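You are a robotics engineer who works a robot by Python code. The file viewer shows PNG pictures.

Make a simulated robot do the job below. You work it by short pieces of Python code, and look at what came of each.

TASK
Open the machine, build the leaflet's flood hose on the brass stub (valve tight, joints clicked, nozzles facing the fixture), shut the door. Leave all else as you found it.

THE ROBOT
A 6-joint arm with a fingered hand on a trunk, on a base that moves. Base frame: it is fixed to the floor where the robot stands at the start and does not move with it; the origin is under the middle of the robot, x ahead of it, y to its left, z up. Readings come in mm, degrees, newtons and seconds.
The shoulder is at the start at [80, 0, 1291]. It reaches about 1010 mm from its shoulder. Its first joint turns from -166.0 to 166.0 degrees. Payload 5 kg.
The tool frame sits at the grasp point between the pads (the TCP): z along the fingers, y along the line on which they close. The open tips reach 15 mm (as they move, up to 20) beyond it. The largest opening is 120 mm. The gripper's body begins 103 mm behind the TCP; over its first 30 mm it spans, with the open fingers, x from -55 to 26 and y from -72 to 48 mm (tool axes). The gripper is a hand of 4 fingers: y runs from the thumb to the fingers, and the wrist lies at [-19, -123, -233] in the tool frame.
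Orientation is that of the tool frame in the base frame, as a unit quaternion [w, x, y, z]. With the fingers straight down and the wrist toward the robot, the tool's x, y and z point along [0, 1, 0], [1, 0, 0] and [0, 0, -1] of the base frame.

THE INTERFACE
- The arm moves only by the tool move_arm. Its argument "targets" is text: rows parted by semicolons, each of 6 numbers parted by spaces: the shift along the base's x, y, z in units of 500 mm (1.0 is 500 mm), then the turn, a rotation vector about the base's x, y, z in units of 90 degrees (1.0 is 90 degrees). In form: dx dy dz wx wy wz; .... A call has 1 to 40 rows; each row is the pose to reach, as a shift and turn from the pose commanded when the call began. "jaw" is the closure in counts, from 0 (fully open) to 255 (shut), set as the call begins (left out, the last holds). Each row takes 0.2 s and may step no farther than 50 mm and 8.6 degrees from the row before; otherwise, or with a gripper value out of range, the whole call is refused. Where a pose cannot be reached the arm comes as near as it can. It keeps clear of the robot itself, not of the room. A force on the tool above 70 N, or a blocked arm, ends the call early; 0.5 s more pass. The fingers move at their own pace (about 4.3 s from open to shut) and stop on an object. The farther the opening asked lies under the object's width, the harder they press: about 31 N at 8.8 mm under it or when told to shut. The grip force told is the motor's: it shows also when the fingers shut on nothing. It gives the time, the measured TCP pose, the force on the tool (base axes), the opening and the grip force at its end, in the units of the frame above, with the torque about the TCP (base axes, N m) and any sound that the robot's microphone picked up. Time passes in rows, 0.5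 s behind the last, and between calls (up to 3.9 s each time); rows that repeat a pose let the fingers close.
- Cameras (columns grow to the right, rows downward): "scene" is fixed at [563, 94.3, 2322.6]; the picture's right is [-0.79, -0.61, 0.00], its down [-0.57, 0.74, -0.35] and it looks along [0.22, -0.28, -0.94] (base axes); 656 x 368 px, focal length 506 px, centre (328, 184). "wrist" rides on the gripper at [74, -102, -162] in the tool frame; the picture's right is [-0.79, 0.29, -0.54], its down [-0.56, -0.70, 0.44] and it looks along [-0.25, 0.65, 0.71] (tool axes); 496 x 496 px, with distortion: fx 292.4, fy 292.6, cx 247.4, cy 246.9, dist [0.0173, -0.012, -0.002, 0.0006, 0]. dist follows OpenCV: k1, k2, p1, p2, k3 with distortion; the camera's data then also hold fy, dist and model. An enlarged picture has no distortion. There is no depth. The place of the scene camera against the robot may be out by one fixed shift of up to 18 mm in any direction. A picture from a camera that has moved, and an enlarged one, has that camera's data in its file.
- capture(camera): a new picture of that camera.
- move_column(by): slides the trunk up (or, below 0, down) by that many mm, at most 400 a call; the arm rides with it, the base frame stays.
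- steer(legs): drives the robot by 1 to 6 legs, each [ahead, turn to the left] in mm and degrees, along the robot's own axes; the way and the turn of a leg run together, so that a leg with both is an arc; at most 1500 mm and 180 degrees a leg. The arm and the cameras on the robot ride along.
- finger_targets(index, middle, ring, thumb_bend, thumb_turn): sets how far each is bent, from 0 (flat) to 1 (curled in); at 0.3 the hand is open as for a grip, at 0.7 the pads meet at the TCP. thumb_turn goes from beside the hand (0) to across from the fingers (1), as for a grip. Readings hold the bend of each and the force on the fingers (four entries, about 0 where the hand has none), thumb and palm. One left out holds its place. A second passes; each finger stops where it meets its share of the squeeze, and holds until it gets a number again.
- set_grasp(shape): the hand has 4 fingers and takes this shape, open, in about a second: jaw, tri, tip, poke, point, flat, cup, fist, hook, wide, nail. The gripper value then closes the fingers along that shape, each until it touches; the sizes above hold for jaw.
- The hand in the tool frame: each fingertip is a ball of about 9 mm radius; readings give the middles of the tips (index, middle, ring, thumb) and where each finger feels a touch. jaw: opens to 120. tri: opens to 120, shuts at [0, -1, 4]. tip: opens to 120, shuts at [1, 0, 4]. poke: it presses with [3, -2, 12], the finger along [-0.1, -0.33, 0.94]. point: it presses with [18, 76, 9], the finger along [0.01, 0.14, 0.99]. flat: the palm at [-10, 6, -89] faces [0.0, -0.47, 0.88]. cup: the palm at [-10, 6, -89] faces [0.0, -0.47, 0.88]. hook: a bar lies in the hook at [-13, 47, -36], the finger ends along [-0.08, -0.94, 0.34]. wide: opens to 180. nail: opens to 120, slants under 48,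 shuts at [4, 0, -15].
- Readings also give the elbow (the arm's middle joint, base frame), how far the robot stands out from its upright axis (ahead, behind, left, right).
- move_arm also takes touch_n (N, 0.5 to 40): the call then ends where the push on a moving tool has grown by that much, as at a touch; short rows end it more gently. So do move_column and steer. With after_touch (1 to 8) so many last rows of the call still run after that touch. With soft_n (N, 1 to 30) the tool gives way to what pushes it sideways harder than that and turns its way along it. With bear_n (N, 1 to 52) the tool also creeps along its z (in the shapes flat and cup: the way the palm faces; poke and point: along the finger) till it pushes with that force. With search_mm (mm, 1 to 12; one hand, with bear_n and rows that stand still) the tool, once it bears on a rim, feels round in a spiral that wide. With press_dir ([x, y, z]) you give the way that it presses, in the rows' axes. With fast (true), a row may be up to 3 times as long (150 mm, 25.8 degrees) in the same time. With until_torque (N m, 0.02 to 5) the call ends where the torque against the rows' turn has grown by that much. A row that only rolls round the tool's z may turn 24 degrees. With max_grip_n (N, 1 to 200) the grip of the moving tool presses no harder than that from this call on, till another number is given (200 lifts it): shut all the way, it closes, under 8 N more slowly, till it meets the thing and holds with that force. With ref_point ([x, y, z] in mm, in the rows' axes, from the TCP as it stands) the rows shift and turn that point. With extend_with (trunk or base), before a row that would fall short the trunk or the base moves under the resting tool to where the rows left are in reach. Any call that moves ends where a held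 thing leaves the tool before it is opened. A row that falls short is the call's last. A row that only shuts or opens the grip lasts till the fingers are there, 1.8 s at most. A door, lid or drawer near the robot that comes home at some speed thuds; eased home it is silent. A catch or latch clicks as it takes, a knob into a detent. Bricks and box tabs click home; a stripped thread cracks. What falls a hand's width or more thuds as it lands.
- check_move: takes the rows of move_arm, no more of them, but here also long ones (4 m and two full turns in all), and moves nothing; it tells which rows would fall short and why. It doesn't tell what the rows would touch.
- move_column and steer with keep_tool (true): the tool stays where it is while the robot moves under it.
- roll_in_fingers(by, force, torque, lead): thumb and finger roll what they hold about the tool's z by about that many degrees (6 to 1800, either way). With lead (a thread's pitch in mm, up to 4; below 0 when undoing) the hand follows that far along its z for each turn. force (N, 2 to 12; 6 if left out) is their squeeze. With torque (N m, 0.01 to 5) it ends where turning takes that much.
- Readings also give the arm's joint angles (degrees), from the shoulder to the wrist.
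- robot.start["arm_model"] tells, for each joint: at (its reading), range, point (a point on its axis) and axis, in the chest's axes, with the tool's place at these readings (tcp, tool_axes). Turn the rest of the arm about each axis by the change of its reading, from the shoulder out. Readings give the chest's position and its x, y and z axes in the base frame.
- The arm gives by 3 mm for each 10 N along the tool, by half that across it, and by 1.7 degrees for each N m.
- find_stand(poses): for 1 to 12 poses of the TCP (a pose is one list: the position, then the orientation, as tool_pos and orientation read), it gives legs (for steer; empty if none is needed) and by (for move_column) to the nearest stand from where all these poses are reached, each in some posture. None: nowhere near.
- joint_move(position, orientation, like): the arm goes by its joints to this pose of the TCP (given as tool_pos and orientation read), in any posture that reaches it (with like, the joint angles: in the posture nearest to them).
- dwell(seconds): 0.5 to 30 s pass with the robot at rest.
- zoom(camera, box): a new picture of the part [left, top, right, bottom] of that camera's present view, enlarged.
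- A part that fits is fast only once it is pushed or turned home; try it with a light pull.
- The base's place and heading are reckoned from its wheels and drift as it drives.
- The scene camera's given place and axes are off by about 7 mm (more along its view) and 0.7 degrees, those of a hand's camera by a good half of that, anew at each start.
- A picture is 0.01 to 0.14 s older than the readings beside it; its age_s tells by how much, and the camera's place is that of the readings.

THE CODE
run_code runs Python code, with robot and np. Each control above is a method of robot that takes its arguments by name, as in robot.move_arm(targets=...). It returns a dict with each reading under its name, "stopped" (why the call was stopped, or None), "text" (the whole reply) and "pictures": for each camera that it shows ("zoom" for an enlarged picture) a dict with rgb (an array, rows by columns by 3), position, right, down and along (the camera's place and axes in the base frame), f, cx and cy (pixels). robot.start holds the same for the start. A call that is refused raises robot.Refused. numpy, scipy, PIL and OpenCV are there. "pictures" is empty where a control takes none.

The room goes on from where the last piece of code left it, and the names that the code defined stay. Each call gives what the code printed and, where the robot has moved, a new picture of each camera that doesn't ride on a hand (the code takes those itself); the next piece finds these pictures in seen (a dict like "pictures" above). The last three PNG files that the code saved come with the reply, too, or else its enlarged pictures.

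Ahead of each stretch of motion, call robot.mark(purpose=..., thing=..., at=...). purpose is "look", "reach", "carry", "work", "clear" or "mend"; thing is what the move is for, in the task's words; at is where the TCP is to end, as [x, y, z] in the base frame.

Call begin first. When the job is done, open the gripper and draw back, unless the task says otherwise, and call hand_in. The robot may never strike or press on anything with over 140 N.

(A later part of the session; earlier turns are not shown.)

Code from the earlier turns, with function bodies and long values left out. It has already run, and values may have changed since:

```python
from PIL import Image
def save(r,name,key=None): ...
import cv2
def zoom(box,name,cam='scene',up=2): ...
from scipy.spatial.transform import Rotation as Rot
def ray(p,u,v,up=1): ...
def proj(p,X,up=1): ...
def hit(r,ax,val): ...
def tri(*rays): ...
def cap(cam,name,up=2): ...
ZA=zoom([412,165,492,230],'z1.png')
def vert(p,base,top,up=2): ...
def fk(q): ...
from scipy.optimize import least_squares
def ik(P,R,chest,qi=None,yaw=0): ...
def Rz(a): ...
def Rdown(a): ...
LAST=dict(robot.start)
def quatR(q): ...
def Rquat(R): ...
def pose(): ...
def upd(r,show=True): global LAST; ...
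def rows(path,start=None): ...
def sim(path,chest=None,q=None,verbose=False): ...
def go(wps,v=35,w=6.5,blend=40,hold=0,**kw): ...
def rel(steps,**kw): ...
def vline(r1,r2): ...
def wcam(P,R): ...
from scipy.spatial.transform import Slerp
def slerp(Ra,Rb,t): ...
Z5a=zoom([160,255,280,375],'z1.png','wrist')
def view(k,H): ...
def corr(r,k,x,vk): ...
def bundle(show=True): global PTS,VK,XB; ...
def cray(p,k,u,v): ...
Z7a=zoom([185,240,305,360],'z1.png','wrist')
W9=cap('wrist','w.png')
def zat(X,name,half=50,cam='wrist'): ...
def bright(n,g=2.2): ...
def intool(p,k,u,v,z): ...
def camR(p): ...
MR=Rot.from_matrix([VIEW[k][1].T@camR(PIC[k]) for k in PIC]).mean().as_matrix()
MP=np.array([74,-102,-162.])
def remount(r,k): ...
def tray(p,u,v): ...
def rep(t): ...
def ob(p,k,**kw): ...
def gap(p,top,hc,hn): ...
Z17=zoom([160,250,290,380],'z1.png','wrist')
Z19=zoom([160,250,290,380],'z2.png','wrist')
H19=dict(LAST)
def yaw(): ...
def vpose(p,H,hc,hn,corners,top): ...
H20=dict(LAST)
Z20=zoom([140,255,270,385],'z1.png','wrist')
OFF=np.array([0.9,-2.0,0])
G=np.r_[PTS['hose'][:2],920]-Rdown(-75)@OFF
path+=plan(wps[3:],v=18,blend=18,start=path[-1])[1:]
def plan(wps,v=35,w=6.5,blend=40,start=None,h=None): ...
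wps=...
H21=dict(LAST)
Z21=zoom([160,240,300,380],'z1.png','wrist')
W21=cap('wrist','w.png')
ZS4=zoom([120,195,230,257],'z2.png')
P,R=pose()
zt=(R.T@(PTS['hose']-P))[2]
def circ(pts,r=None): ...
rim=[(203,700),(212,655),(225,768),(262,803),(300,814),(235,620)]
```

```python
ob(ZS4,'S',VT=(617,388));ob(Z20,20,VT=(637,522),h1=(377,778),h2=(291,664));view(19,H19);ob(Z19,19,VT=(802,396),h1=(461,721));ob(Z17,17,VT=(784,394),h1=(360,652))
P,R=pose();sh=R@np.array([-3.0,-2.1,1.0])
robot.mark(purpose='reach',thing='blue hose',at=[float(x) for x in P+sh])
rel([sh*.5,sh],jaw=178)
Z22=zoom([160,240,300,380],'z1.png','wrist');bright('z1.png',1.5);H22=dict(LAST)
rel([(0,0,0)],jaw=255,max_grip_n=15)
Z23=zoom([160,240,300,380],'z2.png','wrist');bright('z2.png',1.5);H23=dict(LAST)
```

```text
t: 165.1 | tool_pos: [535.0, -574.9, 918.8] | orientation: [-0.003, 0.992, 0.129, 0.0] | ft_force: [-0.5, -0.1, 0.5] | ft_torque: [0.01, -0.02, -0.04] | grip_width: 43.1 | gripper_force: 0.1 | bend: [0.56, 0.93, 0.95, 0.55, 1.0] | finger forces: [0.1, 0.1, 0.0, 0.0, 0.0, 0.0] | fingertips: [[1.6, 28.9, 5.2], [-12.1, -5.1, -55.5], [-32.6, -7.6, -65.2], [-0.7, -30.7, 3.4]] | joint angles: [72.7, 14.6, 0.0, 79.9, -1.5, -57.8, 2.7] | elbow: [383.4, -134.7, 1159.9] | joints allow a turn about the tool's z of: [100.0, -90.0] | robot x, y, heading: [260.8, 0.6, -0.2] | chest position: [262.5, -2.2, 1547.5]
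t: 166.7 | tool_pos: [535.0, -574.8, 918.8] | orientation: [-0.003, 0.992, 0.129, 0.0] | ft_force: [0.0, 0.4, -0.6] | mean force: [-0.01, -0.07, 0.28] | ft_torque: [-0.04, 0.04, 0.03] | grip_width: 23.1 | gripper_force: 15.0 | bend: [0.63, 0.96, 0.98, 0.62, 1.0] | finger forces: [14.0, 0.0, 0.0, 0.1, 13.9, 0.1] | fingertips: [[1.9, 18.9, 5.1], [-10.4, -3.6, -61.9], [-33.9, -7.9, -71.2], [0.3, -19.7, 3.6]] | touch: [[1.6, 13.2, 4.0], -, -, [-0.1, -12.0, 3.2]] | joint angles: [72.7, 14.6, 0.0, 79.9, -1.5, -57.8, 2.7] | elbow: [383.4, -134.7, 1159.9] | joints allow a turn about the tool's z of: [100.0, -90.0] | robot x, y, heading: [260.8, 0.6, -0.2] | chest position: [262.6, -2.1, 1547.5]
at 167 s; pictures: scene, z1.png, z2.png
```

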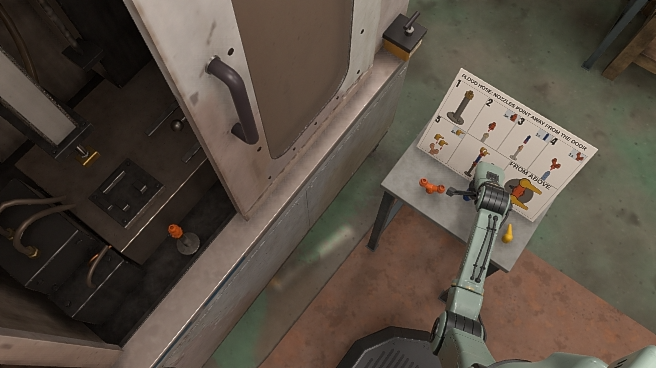

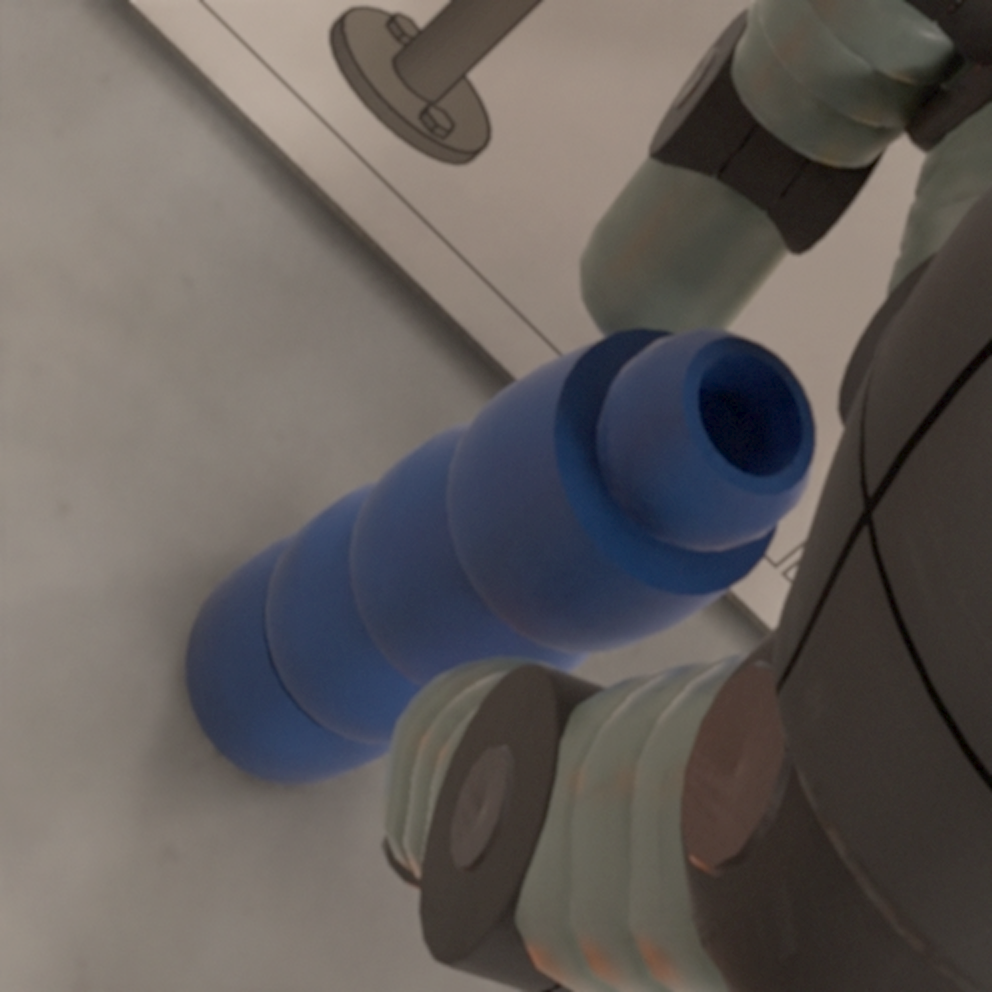

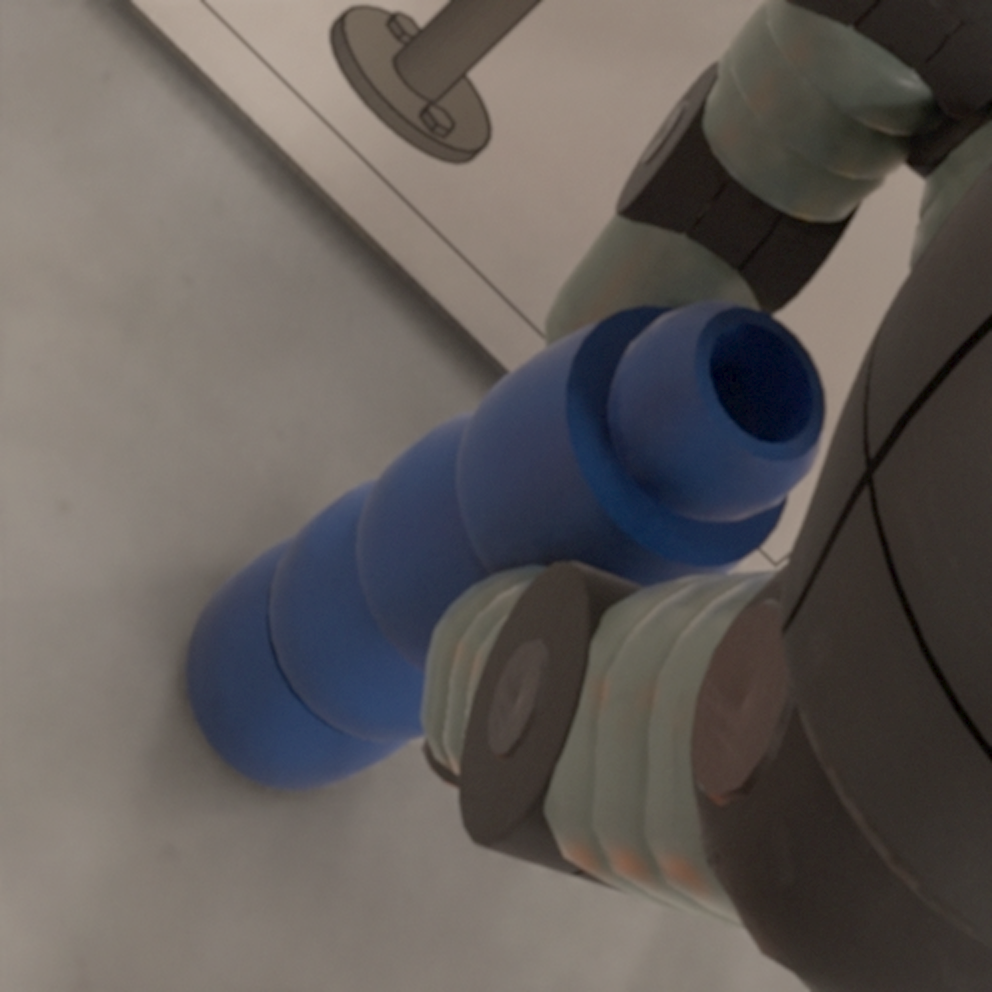

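```python
view(22,H22);ob(Z22,22,hose=(749,415));bundle(False);VT=PTS['VT'];HC=(PTS['h2']+PTS['h3']+PTS['h4']+PTS['h5'])/4;print(VT,HC,PTS['hose'])
robot.mark(purpose='carry',thing='blue hose',at=[1108,61,1092])
P,R=pose()
wps=[((P[0],P[1]+3,1005),Rdown(-75),25),((800,-90,1150),Rdown(-25)),((950,50,1160),Rdown(0)),((1090,61,1150),Rdown(0)),((1108,61,1121),Rdown(0),20)]
sim(plan(wps,v=40))
go(wps,v=40,max_grip_n=200,jaw=255)
H24=dict(LAST);view(24,H24)
Z24=zoom([135,245,285,395],'z1.png','wrist');bright('z1.png',1.5)
```

```text
[1107.37   60.89 1036.49] [1107.29   61.04  986.64] [ 535.55 -574.22  942.9 ]
n 31 maxerr 0.0 qmin [  -4.    0.    0.   65.   -9. -103.    0.] qmax [ 73.  44.   0. 133.  -0. -60.  10.]
t: 173.5 | tool_pos: [1109.1, 61.5, 1122.2] | orientation: [0.0, 0.707, 0.707, -0.001] | ft_force: [0.6, -0.4, 0.1] | ft_torque: [0.01, 0.03, -0.02] | grip_width: 18.5 | gripper_force: 31.4 | bend: [0.63, 1.0, 1.0, 0.63, 1.0] | finger forces: [28.3, 0.0, 0.1, 0.0, 28.4, 0.0] | fingertips: [[0.7, 18.5, 4.1], [-11.3, -3.4, -68.4], [-33.0, -4.6, -77.1], [1.4, -19.4, 2.8]] | touch: [[1.8, 13.2, 3.6], -, -, [1.3, -11.9, 2.6]] | joint angles: [-4.2, 44.0, 0.0, 64.8, -2.6, -71.9, 3.9] | elbow: [653.8, 18.7, 1277.9] | joints allow a turn about the tool's z of: [70.0, -60.0] | robot x, y, heading: [260.8, 0.6, -0.2] | chest position: [262.7, -1.8, 1547.5]
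at 174 s; pictures: scene, z1.png
```

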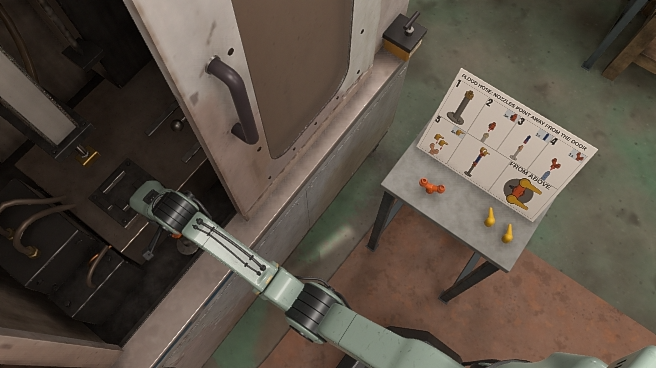

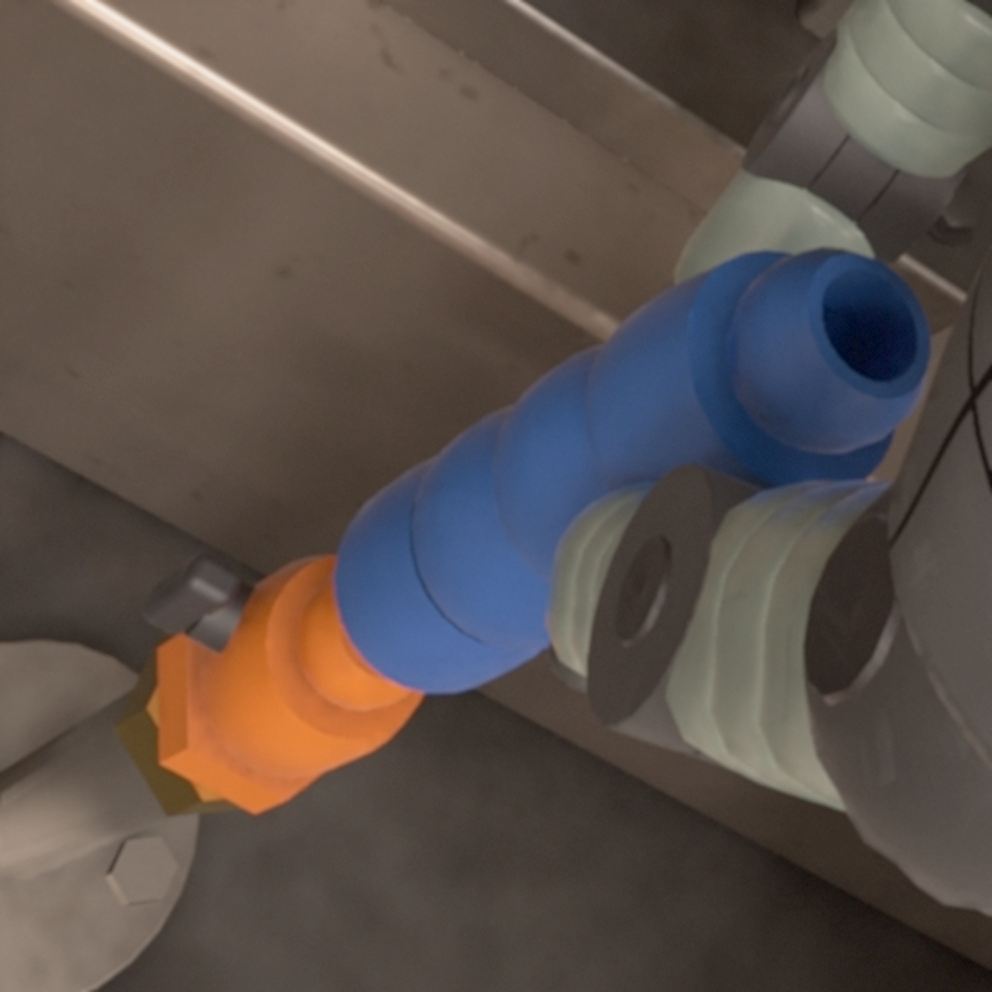

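```python
def tproj(p,X):
    c=(np.atleast_2d(X)-(MP+XB[6:9]))@Rot.from_rotvec(XB[9:12],degrees=True).as_matrix()@MR
    uv=np.stack([c[:,0]/c[:,2]*p['f']+p['cx'],c[:,1]/c[:,2]*p['f']+p['cy']],1);return (uv+.5)*2-.5
def overlay(p,circles,name,g=1.5):
    im=cv2.resize(np.asarray(p['rgb']).astype(np.uint8),None,fx=2,fy=2,interpolation=cv2.INTER_CUBIC);im=(255*(im/255.)**(1/g)).astype(np.uint8).copy()
    t=np.linspace(0,2*np.pi,48)
    for c,r in circles:
        for u,v in tproj(p,np.array(c)+r*np.stack([np.cos(t),np.sin(t),0*t],1)): cv2.circle(im,(int(round(u)),int(round(v))),1,(0,255,0),-1)
    Image.fromarray(im).save(name)
P,R=pose()
for zt in (-24.1,-25.1):
    top=hit(tray(Z24,869,326),2,zt)
    rim=[(335,580),(341,545),(341,615),(355,645),(385,677),(420,692),(358,513)]
    cb,e=circ([hit(tray(Z24,*q),2,zt+91) for q in rim],12.5);bot=np.r_[cb[:2],zt+91]
    print(top,bot,e,'at pinch',top+(bot-top)*(3.5-zt)/91)
zh=P[2]-HC[2]
hb=[hit(tray(Z24,*q),2,zh-0.5) for q in[(157,646),(160,763),(254,815)]];vb=hb[0]+hb[2]-hb[1]
h1=hit(tray(Z24,202,802),2,zh)-R.T@((PTS['h1']-HC)*[1,1,0])
print('valve axis',vb,h1,R.T@(HC-P))
overlay(Z24,[(top,5.6),(bot,12.5),(np.r_[h1[:2],zh-50.5+12.8],12.2),(np.r_[h1[:2],zh-50.5],7)],'z1.png')
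```

```text
[  1.45   1.23 -24.1 ] [ 2.21 -1.36 66.9 ] 0.28 at pinch [1.68 0.45 3.5 ]
[  1.97   0.48 -25.1 ] [ 2.47 -1.74 65.9 ] 0.26 at pinch [ 2.13 -0.22  3.5 ]
valve axis [  0.31  -0.84 135.06] [  0.05  -1.2  135.54] [ -0.27  -1.62 135.56]
at 174 s; pictures: z1.png
```

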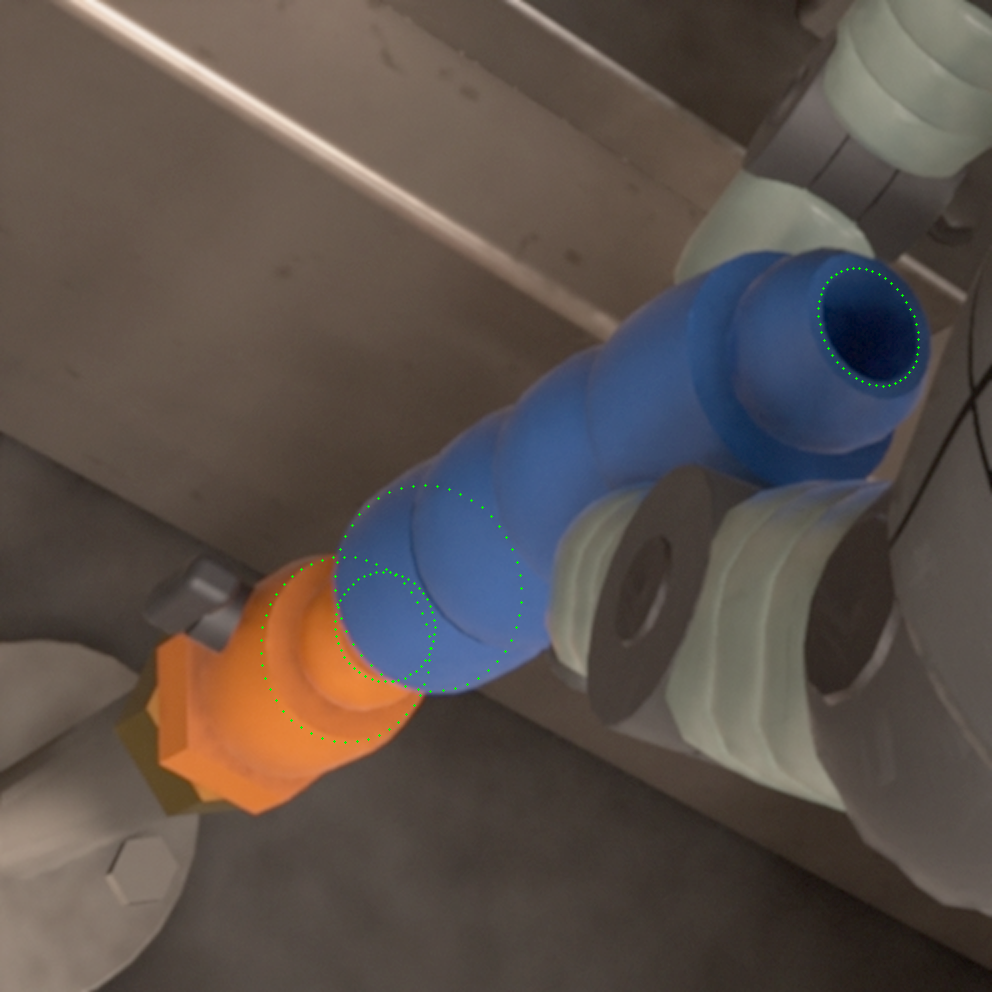

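```python
def align(top,bot,tgt,extra_yaw=0):
    P,R=pose();ax=R@(np.array(bot)-np.array(top));ax/=np.linalg.norm(ax)
    rot=Rot.from_euler('z',extra_yaw,degrees=True)*Rot.from_rotvec(np.cross(ax,[0,0,-1]))
    sh=R@np.array(tgt)-rot.apply(R@np.array(bot));return sh,rot.as_rotvec(degrees=True)
sh,rv=align((1.5,1.1,-24.3),(2.2,-1.4,66.7),(0.1,-1.1,85.4));print(sh,rv)
robot.mark(purpose='carry',thing='blue hose',at=[1108,60,1097])
rel([(sh[0]*f,sh[1]*f,-z,*(rv*f)) for f,z in [(.5,4),(1,8),(1,12),(1,15),(1,17),(1,19)]+[(1,z) for z in np.arange(20.5,33,1.5)]],touch_n=3)
H25=dict(LAST)
Z25=zoom([135,245,285,395],'z1.png','wrist');bright('z1.png',1.5)
```

```text
[ -1.65  -1.71 -18.67] [-0.36 -1.65  0.  ]
t: 177.1 | tool_pos: [1106.5, 59.3, 1092.6] | orientation: [0.014, 0.707, 0.707, 0.009] | ft_force: [-0.4, 0.3, 0.8] | ft_torque: [-0.02, -0.03, -0.03] | grip_width: 18.5 | gripper_force: 30.8 | bend: [0.63, 1.0, 1.0, 0.63, 1.0] | finger forces: [29.0, 0.0, 0.0, 0.1, 28.3, 0.0] | fingertips: [[0.7, 18.5, 4.1], [-11.3, -3.4, -68.4], [-33.0, -4.6, -77.1], [1.4, -19.4, 2.8]] | touch: [[1.2, 13.5, 4.0], -, -, [0.1, -12.2, 3.3]] | joint angles: [-4.1, 41.2, 0.0, 64.4, -3.0, -66.9, 4.0] | elbow: [636.5, 12.5, 1263.7] | joints allow a turn about the tool's z of: [70.0, -60.0] | robot x, y, heading: [260.8, 0.6, -0.2] | chest position: [262.5, -1.8, 1547.5] | stopped in row 15: the force on the tool changed by as much as was asked; the commanded pose now lies on the row's line, as far along as the tool got
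at 177 s; pictures: scene, z1.png
```

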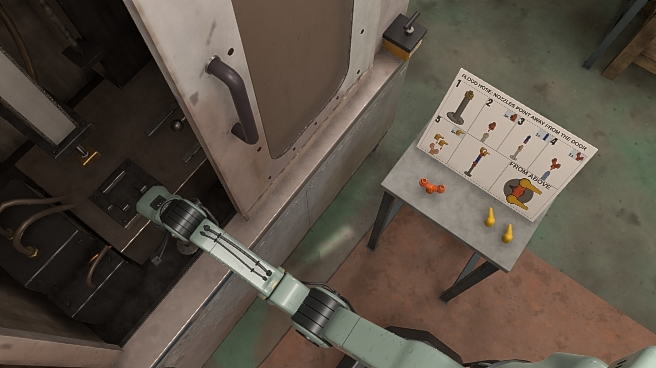

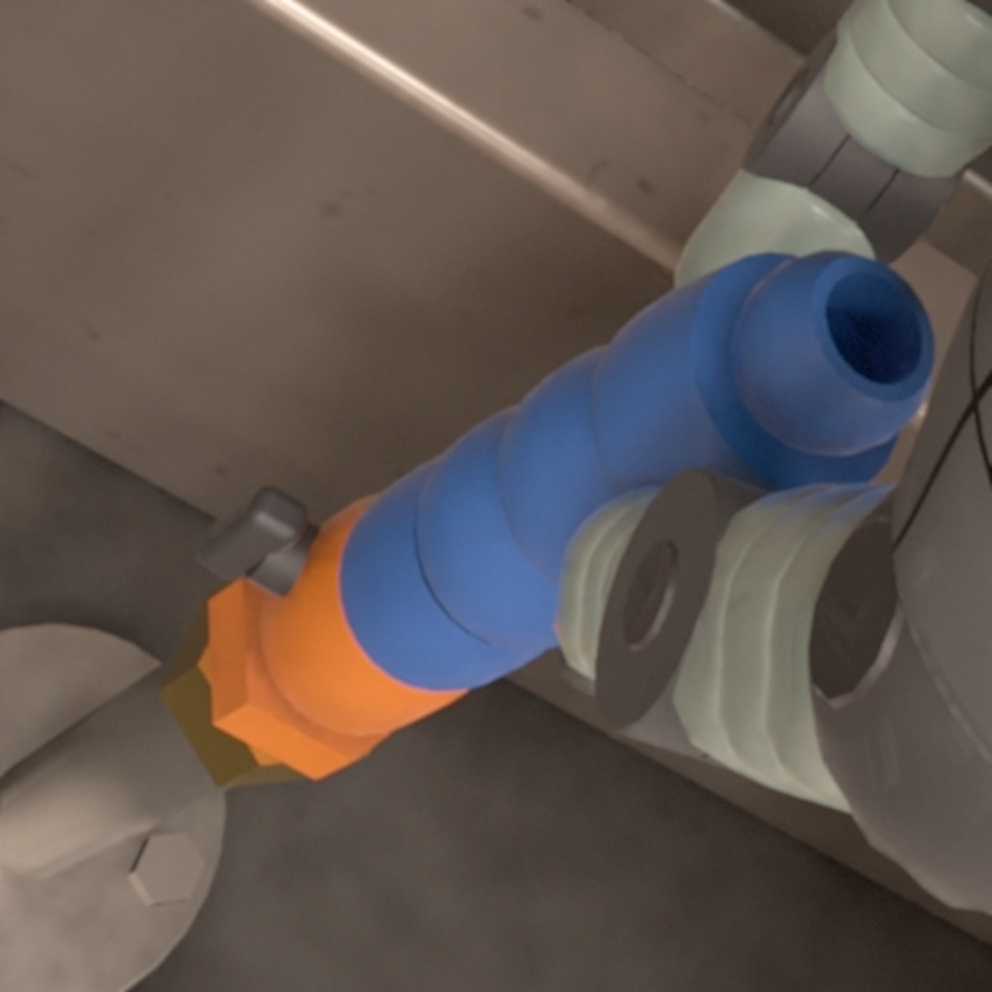

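```python
robot.mark(purpose='work',thing='blue hose',at=[1107,60,1089])
rel([(0,0,0)]*7,bear_n=25,press_dir=[0,0,-1])
H26=dict(LAST)
Z26=zoom([135,245,285,395],'z1.png','wrist');bright('z1.png',1.5)
```

```text
t: 178.6 | tool_pos: [1107.4, 59.3, 1090.7] | orientation: [0.019, 0.708, 0.706, 0.015] | ft_force: [-0.7, 0.0, 24.3] | mean force: [0.33, -0.3, 16.83] | ft_torque: [0.03, 0.07, -0.04] | grip_width: 19.3 | gripper_force: 30.9 | bend: [0.63, 1.0, 1.0, 0.63, 1.0] | finger forces: [32.3, 0.0, 0.1, 0.0, 33.4, 0.0] | fingertips: [[0.7, 18.5, 4.1], [-11.3, -3.4, -68.4], [-33.0, -4.6, -77.1], [0.3, -18.4, 2.9]] | touch: [[1.3, 12.6, 4.0], -, -, [-0.1, -11.7, 3.2]] | joint angles: [-4.1, 41.2, 0.0, 63.2, -3.0, -65.0, 4.1] | elbow: [638.5, 20.1, 1265.9] | joints allow a turn about the tool's z of: [60.0, -50.0] | robot x, y, heading: [260.8, 0.6, -0.2] | chest position: [258.6, -2.8, 1548.1] | heard: snap
at 179 s; pictures: scene, z1.png
```

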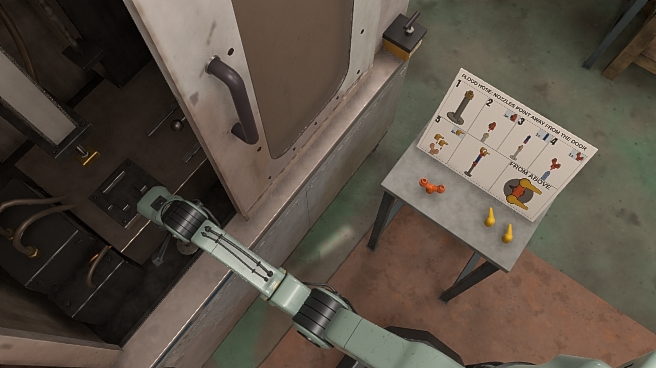

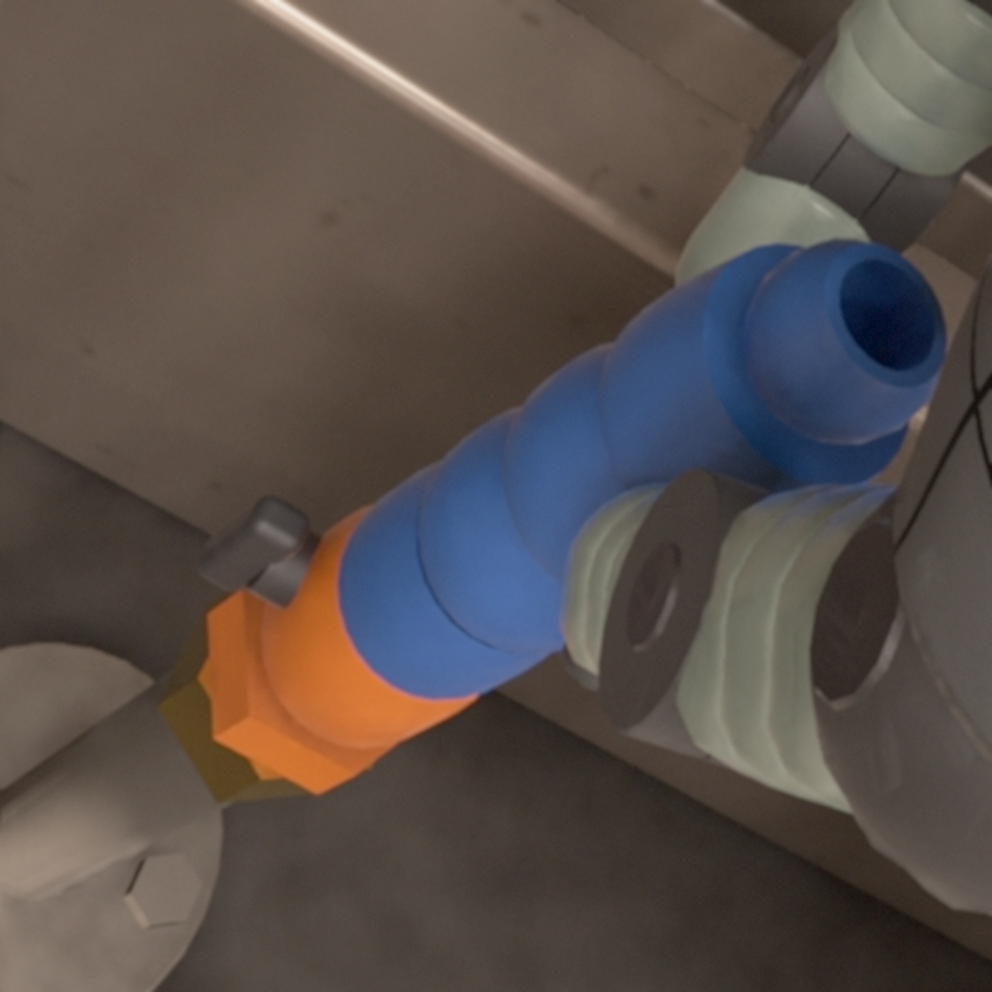

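```python
def cmdpos():
    r=robot.check_move(targets='0 0 0 0 0 0');ft=np.array(eval(r['text'].split('(base frame):')[1].split('\n')[0]))
    P,R=pose();return (ft-(R@np.array(LAST['fingertips']).T).T).mean(0)
C=cmdpos();P,R=pose();print(C,P)
dz=P[2]-C[2]+2.5
robot.mark(purpose='work',thing='blue hose',at=[1107,60,1092])
rel([(0,0,dz*f) for f in (.4,.7,.9,1)])
Z27=zoom([135,245,285,395],'z1.png','wrist');bright('z1.png',1.5);H27=dict(LAST)
```

```text
[1106.67   58.87 1073.2 ] [1107.4   59.3 1090.7]
t: 179.6 | tool_pos: [1107.9, 59.4, 1092.0] | orientation: [0.014, 0.708, 0.707, 0.009] | ft_force: [3.1, 1.4, -2.7] | ft_torque: [0.01, -0.06, -0.08] | grip_width: 19.4 | gripper_force: 30.9 | bend: [0.63, 1.0, 1.0, 0.63, 1.0] | finger forces: [31.2, 0.0, 0.1, 0.0, 27.6, 0.0] | fingertips: [[1.6, 19.2, 5.5], [-11.3, -3.4, -68.4], [-33.0, -4.6, -77.1], [0.3, -18.4, 2.9]] | touch: [[1.0, 12.7, 4.2], -, -, [-0.1, -11.6, 2.4]] | joint angles: [-4.1, 41.2, 0.0, 64.4, -2.9, -66.8, 4.0] | elbow: [638.6, 14.9, 1263.1] | joints allow a turn about the tool's z of: [70.0, -60.0] | robot x, y, heading: [260.8, 0.6, -0.2] | chest position: [263.9, -1.2, 1548.7]
at 180 s; pictures: scene, z1.png
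```

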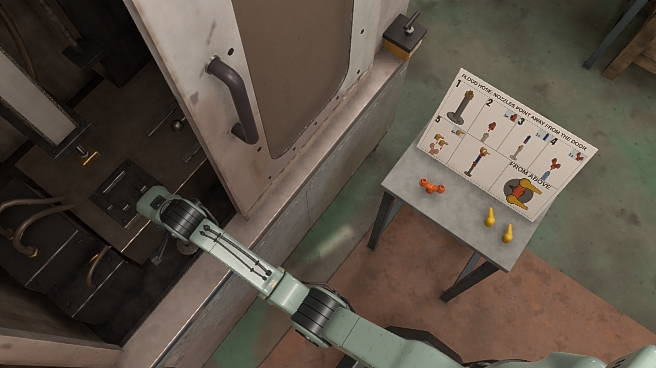

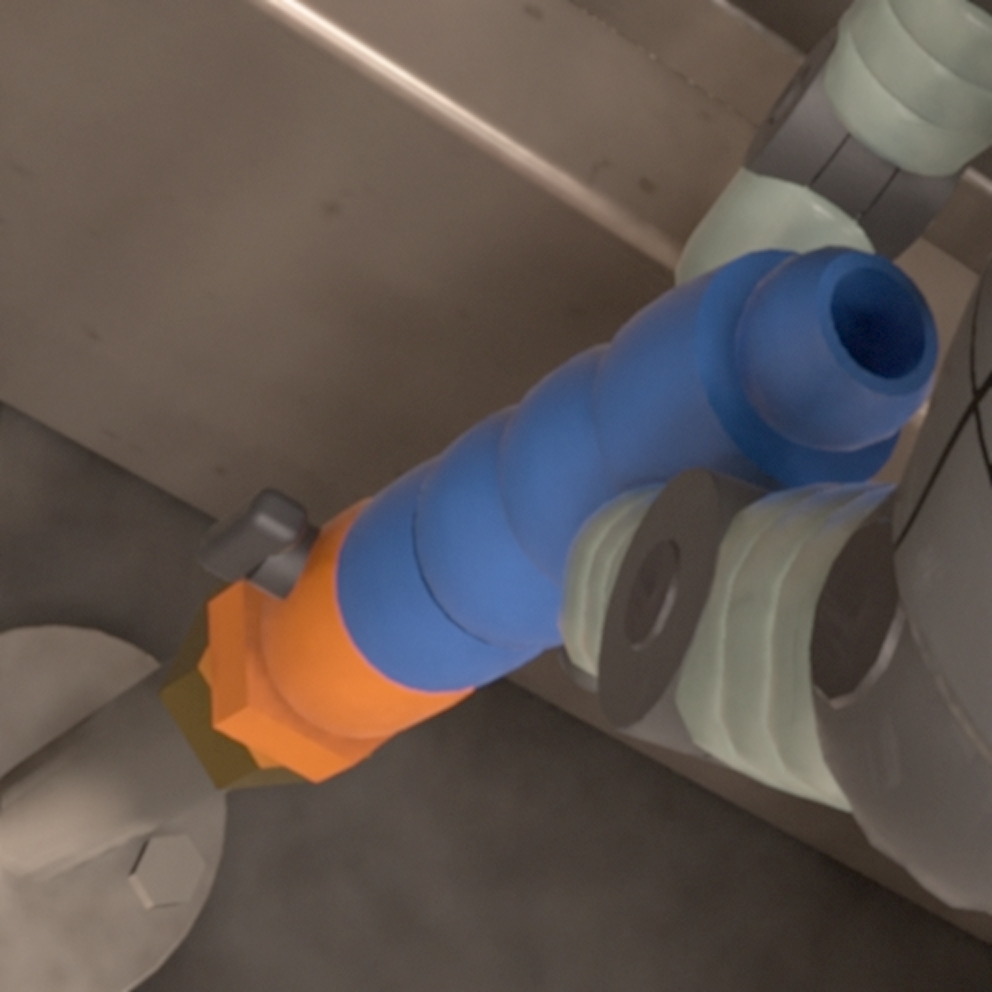

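```python
robot.mark(purpose='clear',thing='blue hose',at=[1106,60,1145])
rel([(0,0,-1.5)]*5,jaw=150)
P,R=pose()
go([((P[0],P[1],1145),Rdown(0))],v=22,blend=20)
H28=dict(LAST);view(28,H28)
Z28=zoom([110,245,270,405],'z1.png','wrist');bright('z1.png',1.5)
W28=cap('wrist','w.png');bright('w.png',1.7)
for x in (-2,-4): print('mid hub',hit(tray(Z7a,767,470),0,x),hit(tray(Z7a,790,390),0,x),hit(tray(Z7a,830,335),0,x))
YC=(PTS['YL']+PTS['YR'])/2;print(YC,PTS['YL']-PTS['YR'])
ax=(YC,np.array([0,0,1.]))
print(tri(ax,cray(ZA,'S',424,240)),tri(ax,cray(Z5a,5,305,312)),tri(ax,cray(W21,21,103,543)))
```

```text
t: 181.1 | tool_pos: [1105.5, 58.7, 1091.3] | orientation: [0.013, 0.707, 0.707, 0.009] | ft_force: [-1.0, 0.4, -0.5] | mean force: [0.79, 0.01, 0.3] | ft_torque: [-0.02, 0.02, 0.02] | grip_width: 50.4 | gripper_force: 0.1 | bend: [0.53, 0.94, 0.96, 0.54, 1.0] | finger forces: [0.0, 0.0, 0.1, 0.0, 0.0, 0.0] | fingertips: [[-0.4, 34.4, 4.9], [-11.2, -3.5, -57.9], [-32.8, -8.1, -67.5], [-0.5, -34.4, 2.4]] | joint angles: [-4.1, 41.1, 0.0, 64.5, -3.0, -66.9, 4.0] | elbow: [638.6, 14.9, 1263.1] | joints allow a turn about the tool's z of: [70.0, -60.0] | robot x, y, heading: [260.7, 0.6, -0.2] | chest position: [262.5, -0.9, 1547.8]
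t: 182.7 | tool_pos: [1105.8, 59.1, 1144.6] | orientation: [0.002, 0.707, 0.707, 0.0] | ft_force: [0.5, 1.1, -0.5] | ft_torque: [-0.02, 0.0, 0.01] | grip_width: 51.8 | gripper_force: 0.1 | bend: [0.53, 0.93, 0.95, 0.53, 1.0] | finger forces: [0.0, 0.1, 0.1, 0.0, 0.1, 0.0] | fingertips: [[-0.4, 34.4, 4.9], [-10.7, -4.0, -56.4], [-32.8, -7.7, -64.9], [-0.4, -34.6, 3.7]] | joint angles: [-3.9, 44.3, 0.0, 68.1, -2.4, -75.4, 3.5] | elbow: [651.1, 21.9, 1279.8] | joints allow a turn about the tool's z of: [70.0, -60.0] | robot x, y, heading: [260.8, 0.6, -0.2] | chest position: [262.4, -0.9, 1547.8]
mid hub [ -2.    -1.74 -32.02] [ -2.     5.29 -32.27] [ -2.     8.77 -35.78]
mid hub [ -4.     0.92 -28.58] [ -4.     8.15 -28.85] [ -4.    11.71 -32.45]
[ 639.22 -523.12  906.48] [54.03 14.15 -0.87]
(array([ 639.55, -523.08,  883.36]), [0.33, 0.33]) (array([ 640.82, -523.47,  882.86]), [1.64, 1.64]) (array([ 639.84, -522.49,  886.13]), [0.88, 0.88])
at 183 s; pictures: scene, z1.png, w.png
```

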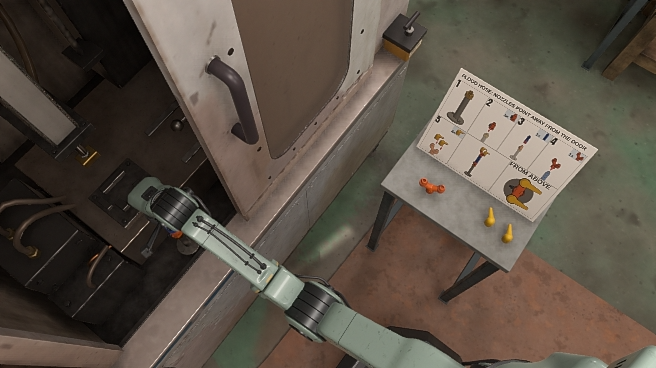

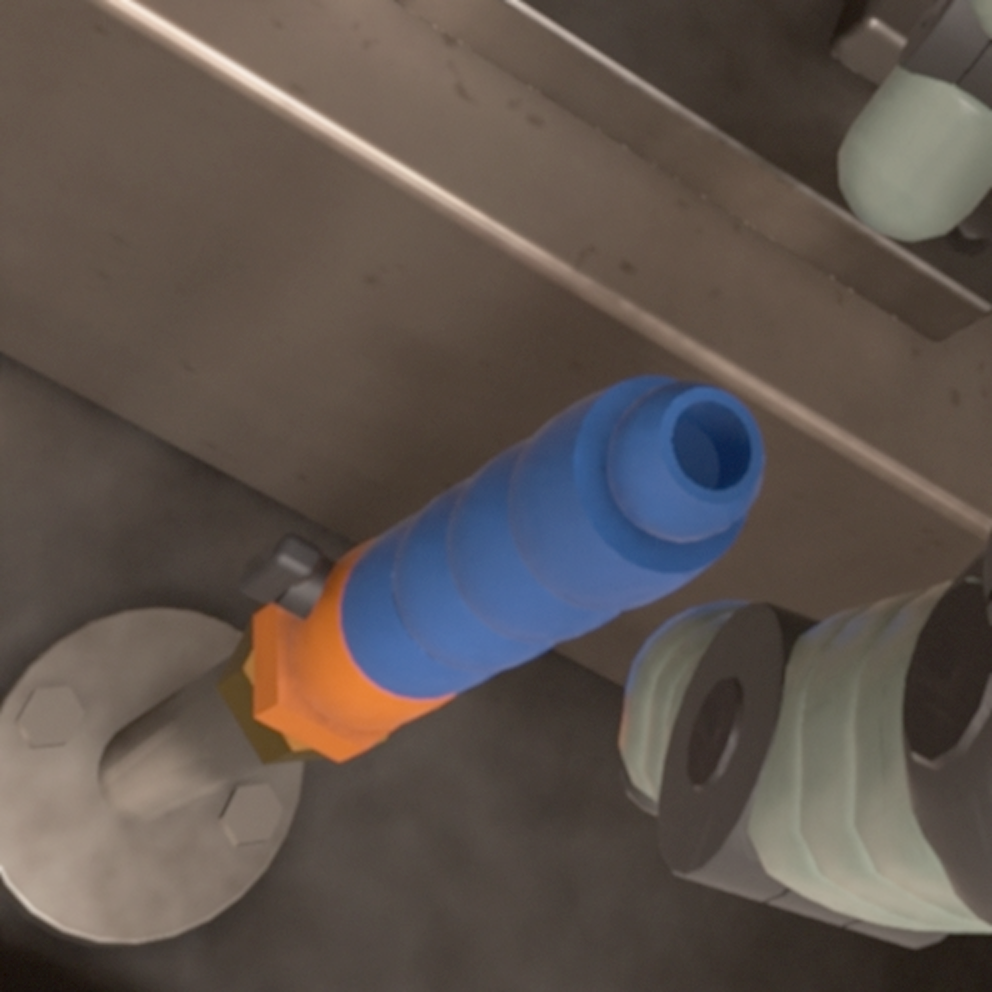

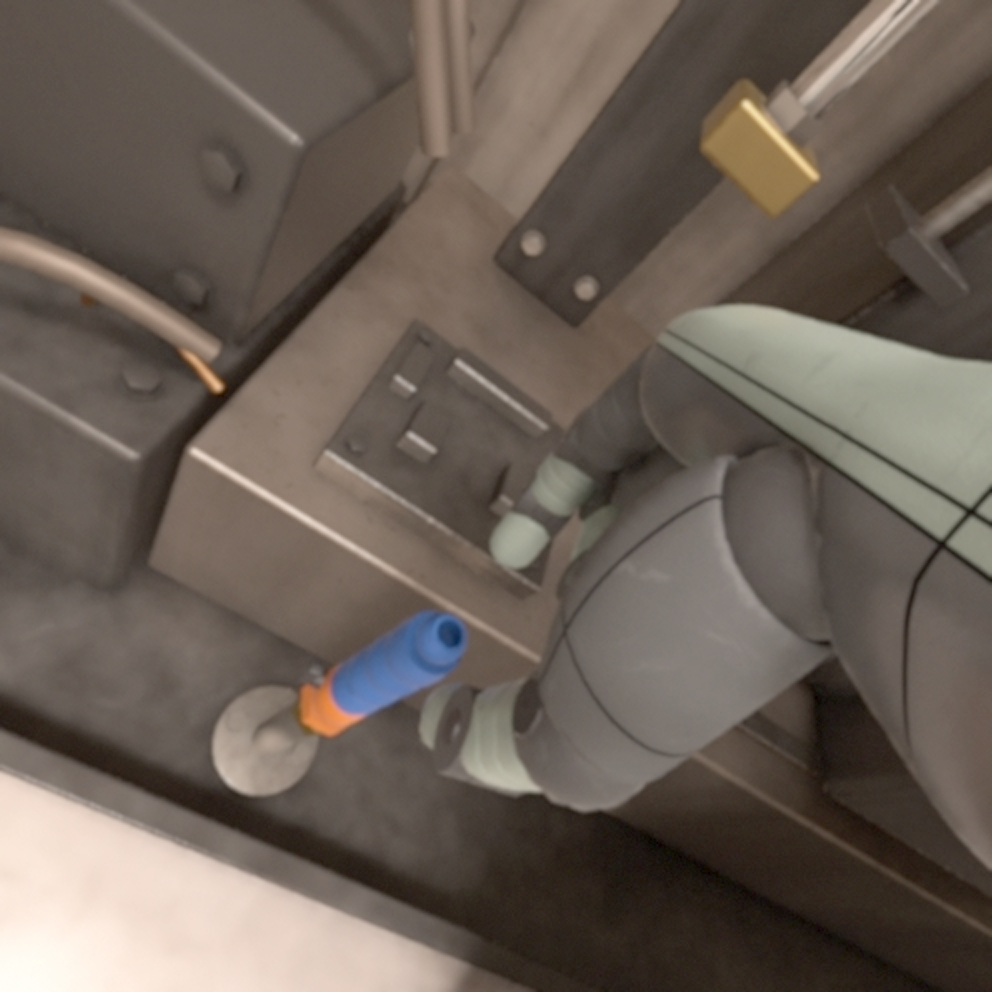

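```python
def wray(p,k,u,v): return corr(remount(ray(p,u,v,2),k),k,XB,VK)
ob(Z28,28,HT=(711,446),h1=(295,753))
print('pad',tri(wray(W28,28,745,100),wray(W9,9,790,0)),tri(wray(W28,28,818,178),wray(W9,9,835,50)))
print('hose end',tri(wray(W28,28,215,350),wray(W9,9,412,172)),tri(wray(W28,28,435,155),wray(W9,9,572,42)),'box',tri(wray(W28,28,301,143),wray(W9,9,492,20)))
def Ry(a): return Rot.from_euler('y',a,degrees=True).as_matrix()
RY=Rdown(-74.5)@Ry(-6);print('tool -x side rises:',(RY@[-28,0,0])[2])
G=np.r_[639.4,-523.0,851.8+20]-RY@np.array([1.0,-1.0,4]);print(G)
robot.mark(purpose='reach',thing='Y piece',at=[float(x) for x in G])
wps=[((960,45,1155),Rdown(-4)),((810,-90,1120),Rdown(-25)),((655,-490,985),Rz(3)@RY),(G+[0,0,68],RY,28),(G+[0,0,1],RY,17)]
sim(plan(wps,v=42))
go(wps,v=42,jaw=150)
H29=dict(LAST);view(29,H29)
Z29=zoom([150,220,320,390],'z1.png','wrist');ZS5=zoom([110,185,220,247],'z2.png')
```

```text
pad (array([1289.03,   80.9 , 1260.86]), [0.67, 0.67]) (array([1271.12,   44.03, 1262.73]), [0.19, 0.19])
hose end (array([1186.67,  197.59, 1079.71]), [0.64, 0.64]) (array([1266.29,  167.68, 1174.21]), [0.34, 0.34]) box (array([1226.41,  206.4 , 1162.64]), [0.2, 0.2])
tool -x side rises: 2.926796971494297
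[ 639.11 -524.12  875.88]
n 27 maxerr 0.0 qmin [ -4.   2.   0.  72. -19. -98.   4.] qmax [ 56.  43.   0. 128.  -3. -55.  23.]
t: 188.5 | tool_pos: [639.3, -524.9, 877.4] | orientation: [0.004, 0.989, 0.137, -0.049] | ft_force: [0.2, 0.7, 0.1] | ft_torque: [0.0, -0.03, -0.01] | grip_width: 51.8 | gripper_force: 0.1 | bend: [0.53, 0.93, 0.95, 0.53, 1.0] | finger forces: [0.1, 0.0, 0.0, 0.0, 0.0, 0.0] | fingertips: [[-0.4, 34.4, 4.9], [-11.1, -4.1, -54.5], [-32.8, -7.7, -64.9], [-0.4, -34.6, 3.7]] | joint angles: [56.3, 15.6, 0.0, 71.5, -18.5, -54.2, 22.2] | elbow: [421.6, -125.5, 1166.4] | joints allow a turn about the tool's z of: [70.0, -90.0] | robot x, y, heading: [260.8, 0.6, -0.2] | chest position: [262.4, -1.2, 1547.8]
at 188 s; pictures: scene, z1.png, z2.png
```

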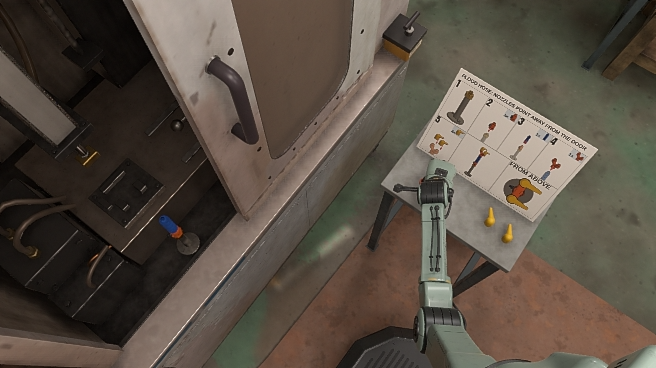

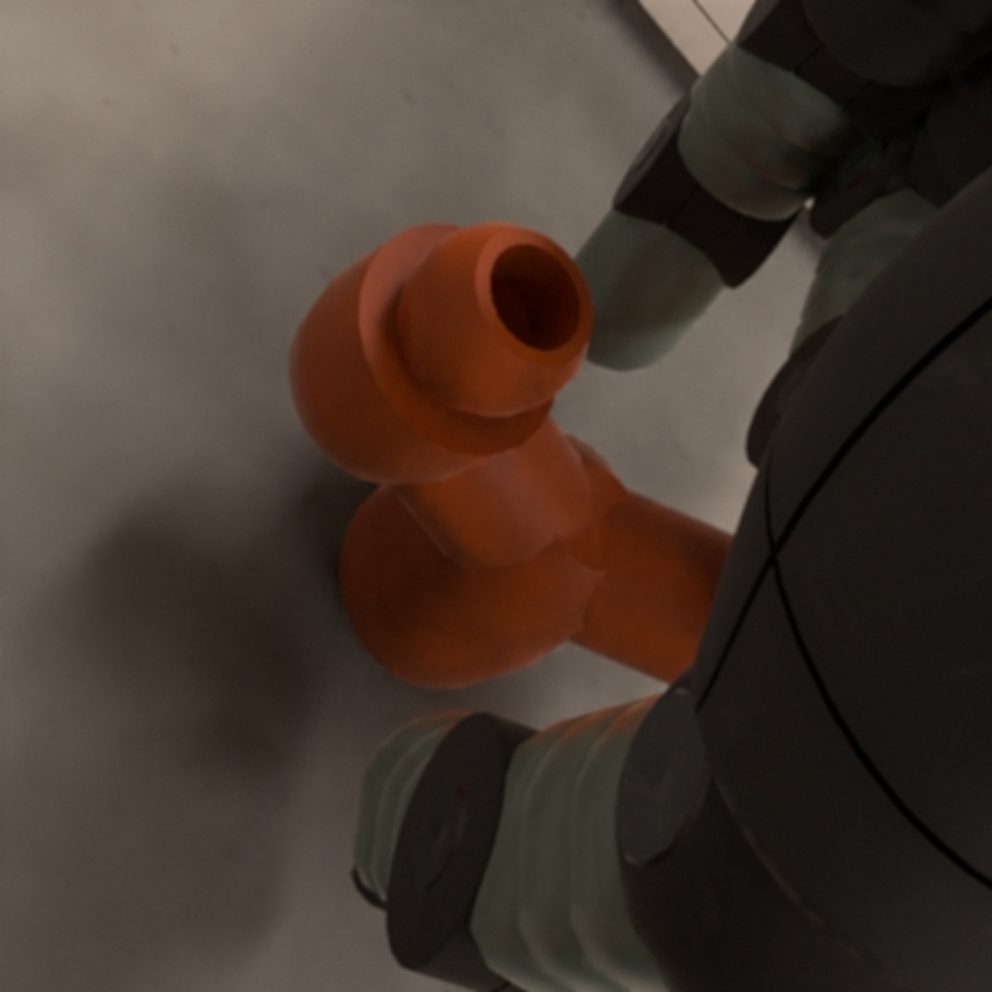

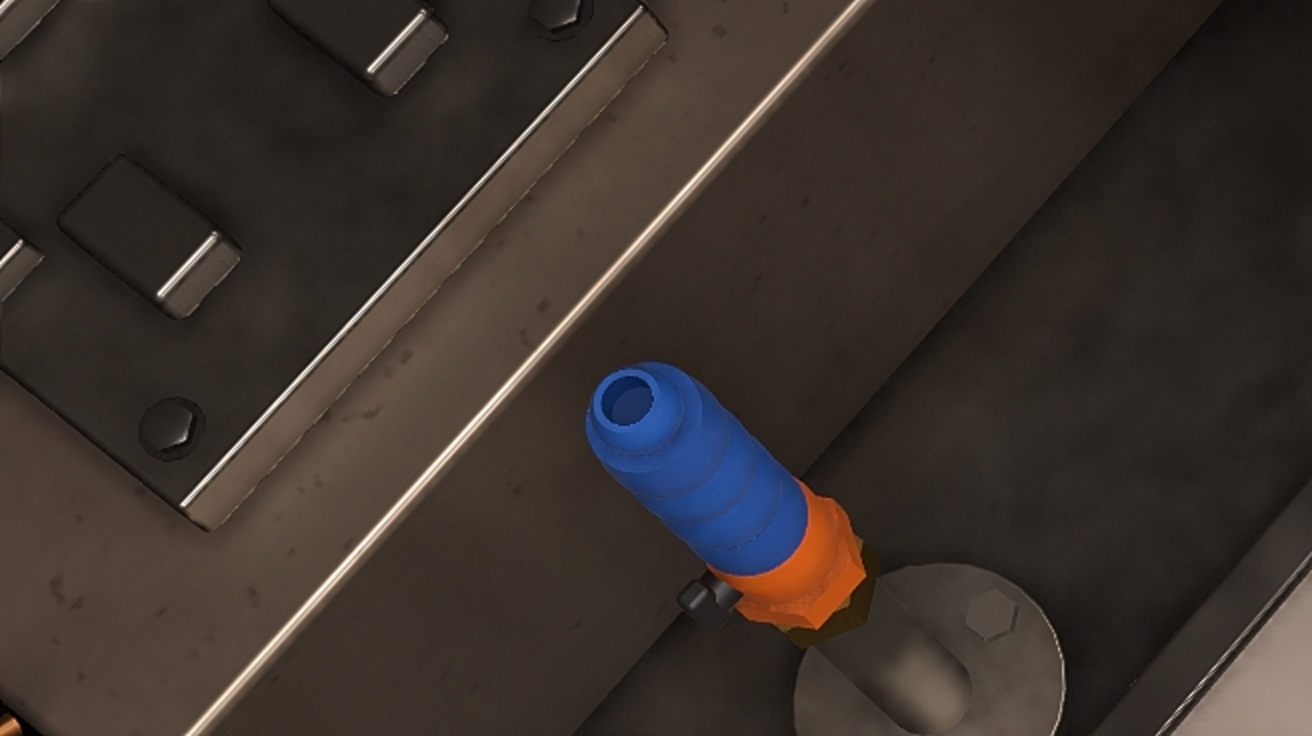

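```python
ob(Z29,29,YL=(535,297));ob(ZS5,'S',HT=(628,401));bundle(False)
HC=(PTS['h2']+PTS['h3']+PTS['h4']+PTS['h5'])/4
print(XB[6:12],HC,PTS['VT'],PTS['HT'],PTS['YL'],PTS['YR'],PTS['hose'],PTS['valve'])
print('HT on axis',tri((PTS['VT'],np.array([0,0,1.])),cray(ZS5,'S',628,401)))
def wr(p,q,H=None):
    H=H or LAST;P,R=np.array(H['tool_pos']),quatR(H['orientation']);o,d=tray(p,*q);return P+R@o,R@d
P,R=pose()
rim=[(339,575),(345,610),(365,645),(395,675),(346,530),(430,688)]
for zt in (851,852,853):
    print(circ([hit(wr(Z29,q),2,zt) for q in rim]),circ([hit(wr(Z29,q),2,zt) for q in rim],12.5),hit(wr(Z29,(535,297)),2,zt+54.5))
print('pinch',P+R@[1,-0.5,4])
```

```text
[-3.15  3.39  4.92 -0.43  0.32  0.1 ] [1107.41   61.04  986.55] [1107.46   60.87 1036.43] [1109.05   60.02 1113.44] [ 666.19 -515.76  907.32] [ 612.28 -530.28  907.21] [ 535.6  -574.3   942.97] [ 512.61 -508.46  901.23]
HT on axis (array([1107.43,   60.46, 1116.42]), [0.42, 0.42])
(array([22359.38, 82076.2 , 85397.59]), np.float64(3.14)) (array([ 644.19, -503.25,   13.  ]), np.float64(5.23)) [ 665.66 -518.07  905.5 ]
(array([ 27536.6 , 101758.61, 105748.86]), np.float64(3.12)) (array([ 644.5 , -502.63,   13.  ]), np.float64(5.2)) [ 665.9  -517.16  906.5 ]
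(array([ 59751.43, 224253.32, 232408.17]), np.float64(3.1)) (array([ 644.81, -502.01,   13.  ]), np.float64(5.16)) [ 666.14 -516.25  907.5 ]
pinch [ 639.74 -524.23  873.32]
at 188 s; pictures: none, as the robot has not moved
```

```python
def circ(pts,r=None,c0=None):
    pts=np.array(pts)[:,:2];c0=pts.mean(0)+[-4,5] if c0 is None else np.array(c0)[:2]
    s=least_squares(lambda x:np.linalg.norm(pts-x[:2],axis=1)-(x[2] if r is None else r),np.r_[c0,13]);return s.x,np.abs(s.fun).max().round(2)
for zt in (851,852,853):
    print(circ([hit(wr(Z29,q),2,zt) for q in rim],None,P),circ([hit(wr(Z29,q),2,zt) for q in rim],12.5,P),hit(wr(Z29,(535,297)),2,zt+55))
```

```text
(array([ 639.06, -523.94,   13.12]), np.float64(0.16)) (array([ 639.25, -523.23,   13.  ]), np.float64(0.27)) [ 665.78 -517.62  906.  ]
(array([ 639.38, -523.28,   13.05]), np.float64(0.16)) (array([ 639.55, -522.65,   13.  ]), np.float64(0.25)) [ 666.02 -516.71  907.  ]
(array([ 639.7 , -522.62,   12.97]), np.float64(0.15)) (array([ 639.84, -522.08,   13.  ]), np.float64(0.24)) [ 666.27 -515.8   908.  ]
at 188 s; pictures: none, as the robot has not moved
```

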